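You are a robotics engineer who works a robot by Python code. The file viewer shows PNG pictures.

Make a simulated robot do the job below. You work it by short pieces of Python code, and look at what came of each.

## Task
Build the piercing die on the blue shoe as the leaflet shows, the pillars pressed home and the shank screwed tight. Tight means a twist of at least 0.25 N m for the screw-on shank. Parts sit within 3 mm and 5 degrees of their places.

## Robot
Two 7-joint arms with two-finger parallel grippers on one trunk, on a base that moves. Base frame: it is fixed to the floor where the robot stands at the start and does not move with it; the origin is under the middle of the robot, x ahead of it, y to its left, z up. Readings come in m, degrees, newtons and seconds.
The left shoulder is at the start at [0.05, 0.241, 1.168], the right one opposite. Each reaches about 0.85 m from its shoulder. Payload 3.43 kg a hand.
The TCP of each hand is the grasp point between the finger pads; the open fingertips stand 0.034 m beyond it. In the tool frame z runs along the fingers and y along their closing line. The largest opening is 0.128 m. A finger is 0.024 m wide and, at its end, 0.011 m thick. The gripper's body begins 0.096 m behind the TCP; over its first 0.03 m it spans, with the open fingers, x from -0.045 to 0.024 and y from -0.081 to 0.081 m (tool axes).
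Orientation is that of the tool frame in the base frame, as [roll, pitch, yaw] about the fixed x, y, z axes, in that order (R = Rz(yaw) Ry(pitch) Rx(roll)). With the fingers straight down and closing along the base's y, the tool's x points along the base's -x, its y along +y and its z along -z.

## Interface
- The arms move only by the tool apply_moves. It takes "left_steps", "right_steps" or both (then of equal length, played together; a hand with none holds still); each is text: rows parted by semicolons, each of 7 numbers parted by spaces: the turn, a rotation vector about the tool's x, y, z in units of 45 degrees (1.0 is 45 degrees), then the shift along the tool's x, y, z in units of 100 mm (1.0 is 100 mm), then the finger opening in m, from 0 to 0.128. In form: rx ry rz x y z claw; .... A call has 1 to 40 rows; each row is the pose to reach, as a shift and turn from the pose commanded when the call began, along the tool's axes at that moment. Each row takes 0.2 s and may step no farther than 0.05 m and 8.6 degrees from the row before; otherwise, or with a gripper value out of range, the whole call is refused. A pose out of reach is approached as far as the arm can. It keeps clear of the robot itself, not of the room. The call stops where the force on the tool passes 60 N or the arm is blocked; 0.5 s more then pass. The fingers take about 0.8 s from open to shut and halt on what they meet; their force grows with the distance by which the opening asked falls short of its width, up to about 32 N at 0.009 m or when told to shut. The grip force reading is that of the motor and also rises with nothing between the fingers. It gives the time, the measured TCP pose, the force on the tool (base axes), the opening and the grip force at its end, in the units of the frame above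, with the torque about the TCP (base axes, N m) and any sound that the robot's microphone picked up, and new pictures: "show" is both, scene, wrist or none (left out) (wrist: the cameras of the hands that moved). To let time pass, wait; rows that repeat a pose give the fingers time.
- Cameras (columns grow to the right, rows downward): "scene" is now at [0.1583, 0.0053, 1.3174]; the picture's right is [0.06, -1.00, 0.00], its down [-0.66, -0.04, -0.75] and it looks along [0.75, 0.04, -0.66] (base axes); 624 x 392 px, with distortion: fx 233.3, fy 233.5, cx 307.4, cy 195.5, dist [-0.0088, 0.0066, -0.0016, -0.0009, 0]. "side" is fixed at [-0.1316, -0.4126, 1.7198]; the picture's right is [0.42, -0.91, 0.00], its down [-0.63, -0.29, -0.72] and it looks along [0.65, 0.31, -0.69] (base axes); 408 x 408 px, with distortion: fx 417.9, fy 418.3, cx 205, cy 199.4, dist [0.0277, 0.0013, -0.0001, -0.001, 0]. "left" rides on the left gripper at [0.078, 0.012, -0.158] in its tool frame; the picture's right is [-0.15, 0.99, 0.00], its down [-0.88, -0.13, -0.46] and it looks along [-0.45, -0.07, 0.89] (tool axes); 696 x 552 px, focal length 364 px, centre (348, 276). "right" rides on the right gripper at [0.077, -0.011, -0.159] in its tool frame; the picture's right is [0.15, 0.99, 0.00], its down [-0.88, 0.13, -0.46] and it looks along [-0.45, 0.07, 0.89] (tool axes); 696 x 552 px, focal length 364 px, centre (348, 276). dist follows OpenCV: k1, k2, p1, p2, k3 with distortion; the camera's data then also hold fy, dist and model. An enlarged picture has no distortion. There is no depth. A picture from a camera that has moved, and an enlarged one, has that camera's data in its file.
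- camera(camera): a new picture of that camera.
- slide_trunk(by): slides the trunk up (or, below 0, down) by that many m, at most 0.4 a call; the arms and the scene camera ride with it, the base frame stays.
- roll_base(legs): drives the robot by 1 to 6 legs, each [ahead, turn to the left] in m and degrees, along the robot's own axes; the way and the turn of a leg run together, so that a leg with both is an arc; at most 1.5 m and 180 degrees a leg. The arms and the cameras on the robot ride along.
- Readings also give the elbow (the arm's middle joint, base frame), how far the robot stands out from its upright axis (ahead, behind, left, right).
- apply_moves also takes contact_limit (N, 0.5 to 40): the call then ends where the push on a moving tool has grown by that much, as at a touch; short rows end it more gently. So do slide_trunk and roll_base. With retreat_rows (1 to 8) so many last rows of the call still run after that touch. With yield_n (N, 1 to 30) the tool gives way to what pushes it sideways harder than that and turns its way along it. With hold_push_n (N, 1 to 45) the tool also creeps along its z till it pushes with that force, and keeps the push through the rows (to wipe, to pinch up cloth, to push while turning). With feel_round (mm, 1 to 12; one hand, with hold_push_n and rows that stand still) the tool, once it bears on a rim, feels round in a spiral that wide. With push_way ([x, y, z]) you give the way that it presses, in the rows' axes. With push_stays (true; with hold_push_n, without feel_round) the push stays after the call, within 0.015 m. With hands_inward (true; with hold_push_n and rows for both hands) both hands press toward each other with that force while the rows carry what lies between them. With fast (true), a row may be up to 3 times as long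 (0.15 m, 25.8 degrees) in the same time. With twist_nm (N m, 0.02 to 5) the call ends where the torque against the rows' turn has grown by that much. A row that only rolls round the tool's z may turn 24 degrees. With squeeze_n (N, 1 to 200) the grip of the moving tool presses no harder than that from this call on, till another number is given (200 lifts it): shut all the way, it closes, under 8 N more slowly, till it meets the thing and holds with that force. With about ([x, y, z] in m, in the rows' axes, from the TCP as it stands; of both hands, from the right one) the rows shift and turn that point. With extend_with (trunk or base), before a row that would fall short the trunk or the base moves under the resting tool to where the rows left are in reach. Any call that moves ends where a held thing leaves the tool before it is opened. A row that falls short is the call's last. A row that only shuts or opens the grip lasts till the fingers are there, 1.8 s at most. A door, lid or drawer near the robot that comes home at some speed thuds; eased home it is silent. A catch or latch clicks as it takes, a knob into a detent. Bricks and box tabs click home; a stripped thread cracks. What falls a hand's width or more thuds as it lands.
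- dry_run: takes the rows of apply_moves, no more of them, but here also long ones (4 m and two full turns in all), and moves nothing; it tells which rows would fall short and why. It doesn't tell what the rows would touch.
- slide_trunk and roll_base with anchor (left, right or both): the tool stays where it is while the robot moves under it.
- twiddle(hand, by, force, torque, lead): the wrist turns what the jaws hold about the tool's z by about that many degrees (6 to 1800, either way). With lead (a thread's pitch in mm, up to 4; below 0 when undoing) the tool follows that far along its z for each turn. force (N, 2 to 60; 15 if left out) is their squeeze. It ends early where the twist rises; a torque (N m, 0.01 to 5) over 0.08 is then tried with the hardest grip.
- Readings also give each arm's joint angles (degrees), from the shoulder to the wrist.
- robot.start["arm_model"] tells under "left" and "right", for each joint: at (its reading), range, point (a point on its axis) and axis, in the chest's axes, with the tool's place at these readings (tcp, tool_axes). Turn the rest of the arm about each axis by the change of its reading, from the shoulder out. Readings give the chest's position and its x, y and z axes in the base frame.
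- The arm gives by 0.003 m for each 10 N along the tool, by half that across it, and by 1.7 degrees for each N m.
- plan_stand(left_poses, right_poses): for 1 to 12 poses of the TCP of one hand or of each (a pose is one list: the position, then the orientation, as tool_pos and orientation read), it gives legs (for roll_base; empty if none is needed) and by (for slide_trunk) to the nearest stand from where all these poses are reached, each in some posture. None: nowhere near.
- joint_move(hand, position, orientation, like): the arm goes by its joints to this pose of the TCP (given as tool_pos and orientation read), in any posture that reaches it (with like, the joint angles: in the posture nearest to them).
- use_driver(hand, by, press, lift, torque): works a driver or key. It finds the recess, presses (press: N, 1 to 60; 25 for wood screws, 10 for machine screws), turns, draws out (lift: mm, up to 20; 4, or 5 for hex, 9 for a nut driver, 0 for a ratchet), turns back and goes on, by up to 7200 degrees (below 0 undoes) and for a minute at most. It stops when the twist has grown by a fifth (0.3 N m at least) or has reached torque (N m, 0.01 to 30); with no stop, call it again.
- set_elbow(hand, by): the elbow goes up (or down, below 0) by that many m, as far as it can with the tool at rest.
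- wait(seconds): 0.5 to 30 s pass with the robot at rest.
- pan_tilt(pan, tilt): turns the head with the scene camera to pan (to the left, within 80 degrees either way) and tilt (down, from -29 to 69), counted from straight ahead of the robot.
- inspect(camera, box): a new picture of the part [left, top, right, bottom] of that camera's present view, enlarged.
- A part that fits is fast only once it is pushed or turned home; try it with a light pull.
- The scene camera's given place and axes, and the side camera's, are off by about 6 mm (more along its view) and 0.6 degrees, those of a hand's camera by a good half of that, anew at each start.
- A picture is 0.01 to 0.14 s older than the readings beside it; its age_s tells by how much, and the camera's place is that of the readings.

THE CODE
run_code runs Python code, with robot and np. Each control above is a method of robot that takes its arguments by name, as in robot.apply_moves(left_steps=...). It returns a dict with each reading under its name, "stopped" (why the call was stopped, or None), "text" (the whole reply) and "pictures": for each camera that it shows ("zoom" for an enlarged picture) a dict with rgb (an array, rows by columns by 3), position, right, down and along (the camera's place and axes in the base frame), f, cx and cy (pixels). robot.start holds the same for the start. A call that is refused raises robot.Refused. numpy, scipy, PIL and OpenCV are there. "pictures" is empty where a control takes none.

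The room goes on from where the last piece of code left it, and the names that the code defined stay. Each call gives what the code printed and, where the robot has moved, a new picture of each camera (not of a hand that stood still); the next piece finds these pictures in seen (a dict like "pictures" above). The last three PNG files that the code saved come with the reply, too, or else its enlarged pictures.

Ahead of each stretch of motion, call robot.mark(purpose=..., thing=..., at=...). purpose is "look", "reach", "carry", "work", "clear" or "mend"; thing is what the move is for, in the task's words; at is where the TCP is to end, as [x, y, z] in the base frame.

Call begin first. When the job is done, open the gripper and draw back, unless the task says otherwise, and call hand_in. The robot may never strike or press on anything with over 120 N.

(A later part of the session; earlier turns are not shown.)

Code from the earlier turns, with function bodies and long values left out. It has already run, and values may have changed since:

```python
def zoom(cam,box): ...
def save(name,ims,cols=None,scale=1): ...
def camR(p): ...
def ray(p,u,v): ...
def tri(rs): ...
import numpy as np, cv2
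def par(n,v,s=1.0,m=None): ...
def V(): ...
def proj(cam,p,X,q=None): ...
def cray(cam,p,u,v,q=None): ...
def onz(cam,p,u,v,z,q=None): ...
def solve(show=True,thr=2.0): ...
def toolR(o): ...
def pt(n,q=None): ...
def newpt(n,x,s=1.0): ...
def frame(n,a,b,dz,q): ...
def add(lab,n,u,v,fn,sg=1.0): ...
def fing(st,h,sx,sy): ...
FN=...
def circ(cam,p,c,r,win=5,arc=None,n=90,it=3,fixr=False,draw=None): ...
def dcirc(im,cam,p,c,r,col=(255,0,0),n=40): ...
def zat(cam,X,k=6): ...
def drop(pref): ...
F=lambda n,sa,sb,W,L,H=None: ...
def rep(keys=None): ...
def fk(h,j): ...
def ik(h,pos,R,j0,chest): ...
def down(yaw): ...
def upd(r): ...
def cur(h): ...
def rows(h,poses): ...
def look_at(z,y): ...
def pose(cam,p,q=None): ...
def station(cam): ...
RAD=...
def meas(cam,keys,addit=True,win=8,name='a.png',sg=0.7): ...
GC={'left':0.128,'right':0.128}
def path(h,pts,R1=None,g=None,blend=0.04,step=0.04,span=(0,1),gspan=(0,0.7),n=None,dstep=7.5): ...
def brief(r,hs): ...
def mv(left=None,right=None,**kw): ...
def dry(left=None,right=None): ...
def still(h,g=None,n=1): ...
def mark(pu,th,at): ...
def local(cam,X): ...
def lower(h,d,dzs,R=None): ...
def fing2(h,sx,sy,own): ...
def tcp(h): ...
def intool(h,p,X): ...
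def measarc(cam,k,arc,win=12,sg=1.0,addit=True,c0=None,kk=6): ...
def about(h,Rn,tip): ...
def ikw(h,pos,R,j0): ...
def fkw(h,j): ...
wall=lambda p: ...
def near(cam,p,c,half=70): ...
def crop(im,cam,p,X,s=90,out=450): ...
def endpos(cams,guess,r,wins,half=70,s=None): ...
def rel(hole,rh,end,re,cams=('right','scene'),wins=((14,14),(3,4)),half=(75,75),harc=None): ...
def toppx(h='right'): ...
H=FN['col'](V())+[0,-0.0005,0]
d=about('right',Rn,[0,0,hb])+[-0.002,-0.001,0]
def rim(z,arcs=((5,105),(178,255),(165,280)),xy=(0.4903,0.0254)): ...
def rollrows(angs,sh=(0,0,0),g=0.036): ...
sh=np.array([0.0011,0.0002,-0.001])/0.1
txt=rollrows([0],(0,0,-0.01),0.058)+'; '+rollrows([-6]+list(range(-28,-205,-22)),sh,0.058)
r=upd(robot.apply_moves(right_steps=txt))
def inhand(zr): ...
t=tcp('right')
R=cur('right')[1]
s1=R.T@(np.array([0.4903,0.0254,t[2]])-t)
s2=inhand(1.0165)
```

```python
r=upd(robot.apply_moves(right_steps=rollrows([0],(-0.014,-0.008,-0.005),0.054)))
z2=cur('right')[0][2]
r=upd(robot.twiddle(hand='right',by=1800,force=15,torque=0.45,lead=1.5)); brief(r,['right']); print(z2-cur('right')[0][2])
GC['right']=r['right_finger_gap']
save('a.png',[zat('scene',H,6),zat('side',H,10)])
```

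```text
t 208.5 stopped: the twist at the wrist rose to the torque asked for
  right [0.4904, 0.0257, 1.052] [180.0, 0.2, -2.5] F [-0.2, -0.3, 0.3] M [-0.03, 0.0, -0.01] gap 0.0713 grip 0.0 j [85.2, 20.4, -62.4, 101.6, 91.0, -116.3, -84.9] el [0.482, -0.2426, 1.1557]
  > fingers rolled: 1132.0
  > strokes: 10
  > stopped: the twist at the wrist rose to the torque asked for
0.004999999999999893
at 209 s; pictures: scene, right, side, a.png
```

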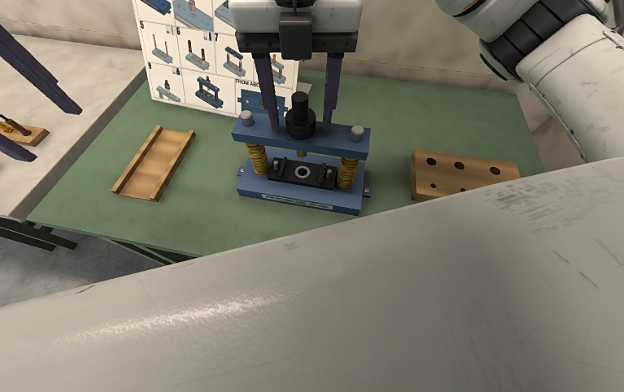

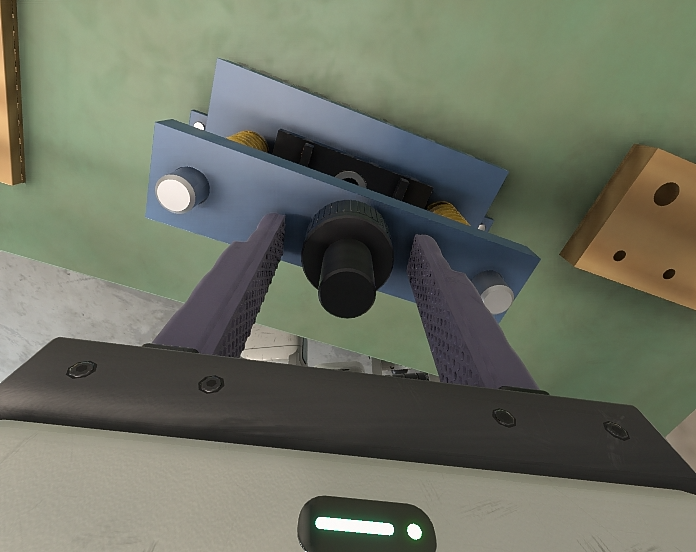

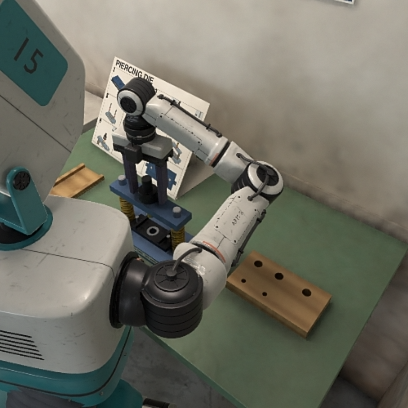

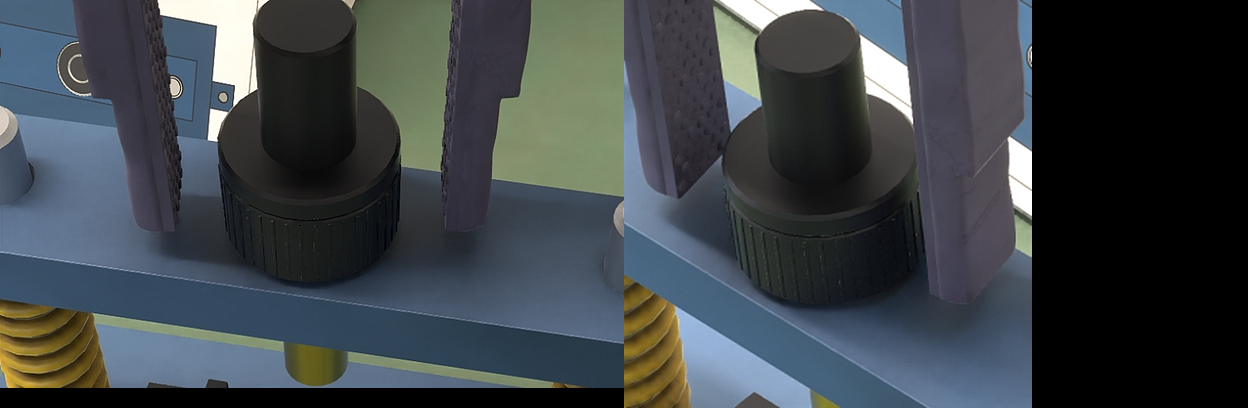

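```python
print(r['text'][-300:])
p0,R0=cur('right'); T=[0.52,-0.17,1.13]
ps=path('right',[p0+[0,0,0.085],T],down(150),0.08,blend=0.025,span=(0.3,1))
if dry(right=ps):
    mark('clear','screw-on shank',T); mv(right=ps)
    print(rim(1.0118,arcs=(None,(115,250),(145,285))))
    FN['shT']=lambda q:frame('shoe',0,0,0.194,q); RAD['shT']=.0115
    FN['dLt']=lambda q:frame('shoe',0,q['sD'],0.031,q); FN['dRt']=lambda q:frame('shoe',0,-q['sD'],0.031,q); RAD['dLt']=RAD['dRt']=.005
    meas('scene',['shT','PLt','PRt','dLt','dRt','bs'],win=4,addit=False,name='b.png')
    save('c.png',[zat('scene',pt('shoe')+[0,0,0.08],2.8),zat('side',pt('shoe')+[0,0,0.09],3.2)],scale=1.4)
```

```text
24, 0.0084, 12.3]
stands out: [0.524, 0.28, 0.54, 0.397]
chest position: [0.0739, 0.0088, 1.1696]
chest axes: [[0.9773, 0.2119, 0.0], [-0.2119, 0.9773, 0.0], [0.0, 0.0, 1.0]]
head pan, tilt: [-15.0, 60.0]
fingers rolled: 1132.0
strokes: 10
stopped: the twist at the wrist rose to the torque asked for
dry: every row is in reach
t 210.8 stopped: None
  right [0.5219, -0.1698, 1.1305] [179.9, 0.1, -29.8] F [0.3, 0.6, -0.5] M [0.0, -0.02, 0.01] gap 0.0803 grip 0.0 j [119.1, 55.3, -89.7, 105.2, 113.2, -108.6, -84.1] el [0.3924, -0.4204, 1.2622]
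  > right joints allow a turn about the tool's z of: [270.0, -90.0]
scene (array([0.4884, 0.0253, 1.0118]), 0.024, 0.09, 74)
side (array([0.4906, 0.0256, 1.0118]), 0.024, 0.09, 62)
(array([0.49  , 0.0254, 1.0113]), [np.float64(0.8), np.float64(0.8)])
scene shT [ 2.13 -0.81] (0.0126, 0.08, 86)
scene PLt [ 1.09 -0.14] (0.00802, 0.06, 80)
scene PRt [ 0.94 -0.33] (0.00801, 0.06, 88)
scene dLt [-1.07 -0.29] (0.00496, 0.1, 84)
scene dRt [-1.44  0.01] (0.00498, 0.09, 90)
scene bs [-0.43 -0.1 ] (0.01022, 0.09, 90)
at 211 s; pictures: scene, right, side, a.png, b.png, c.png
```

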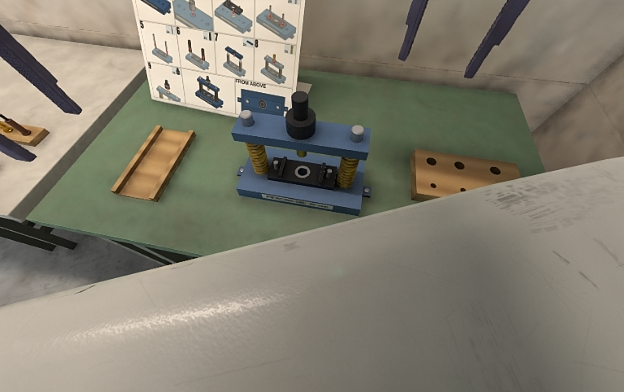

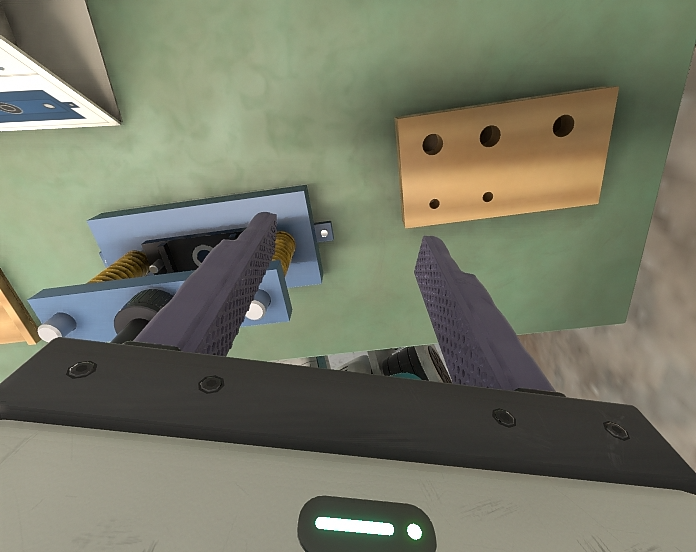

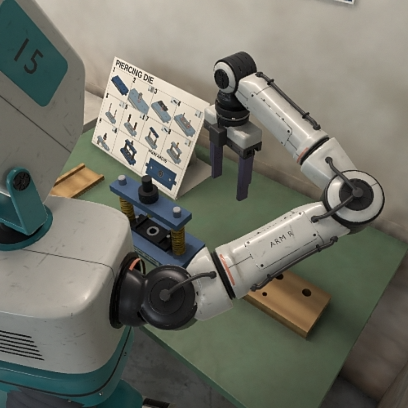

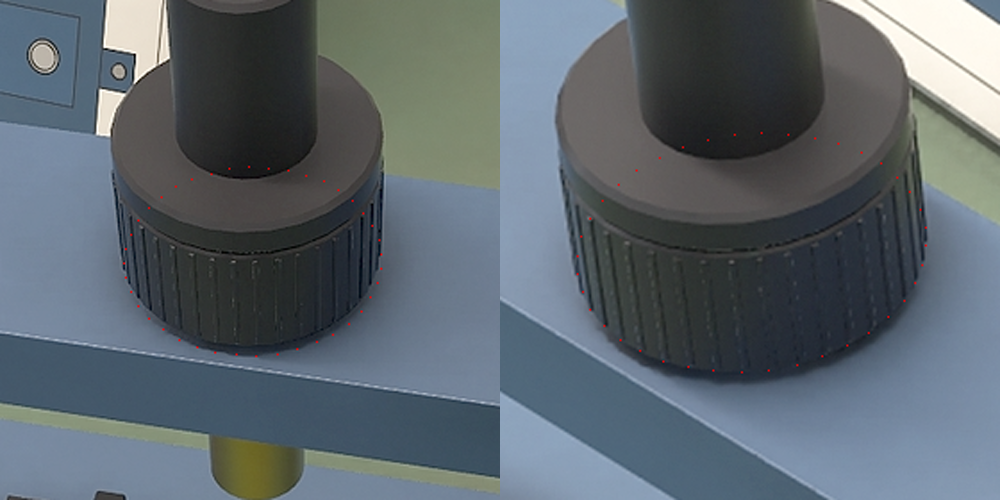

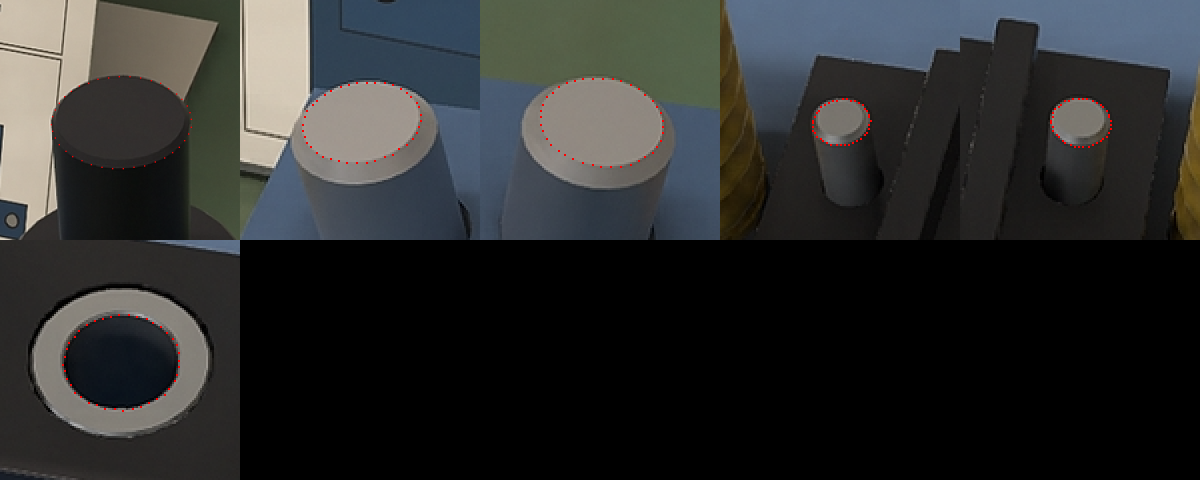

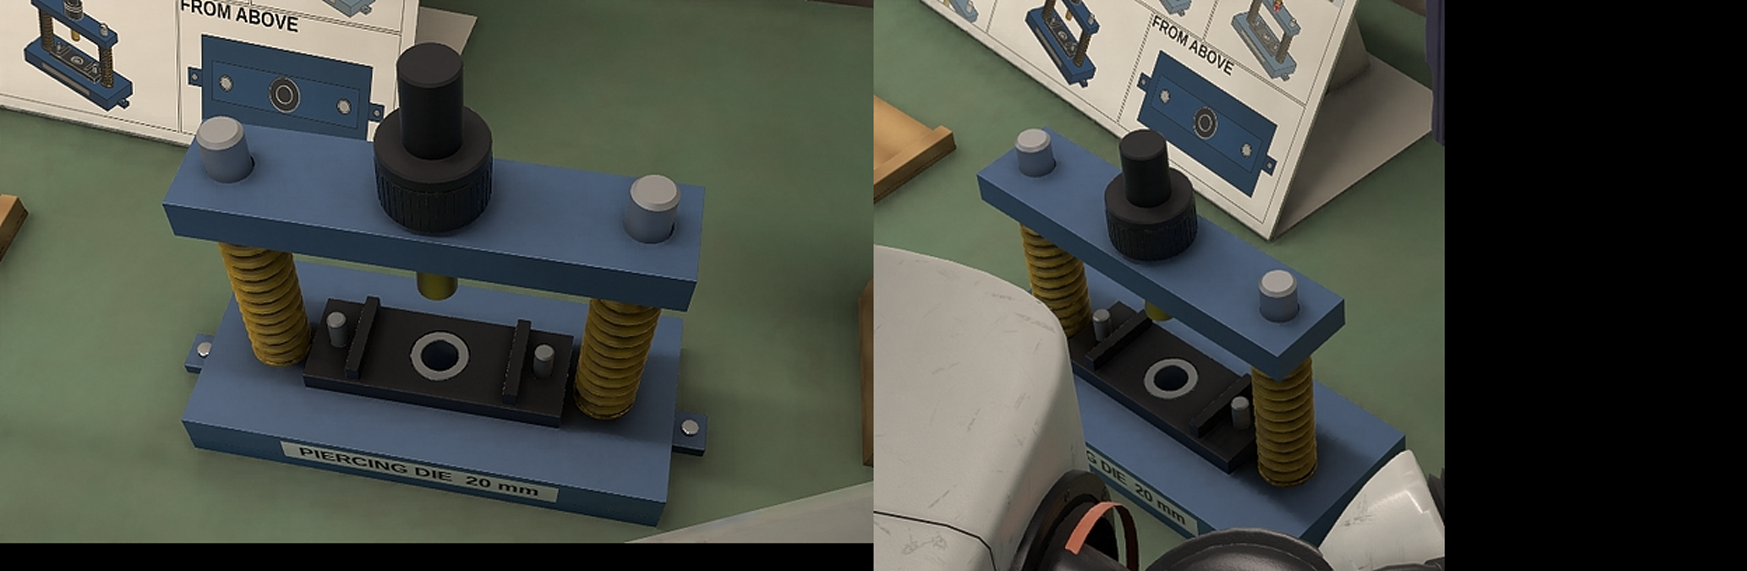

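Request:
hand_in()

```text
Handed in.
```

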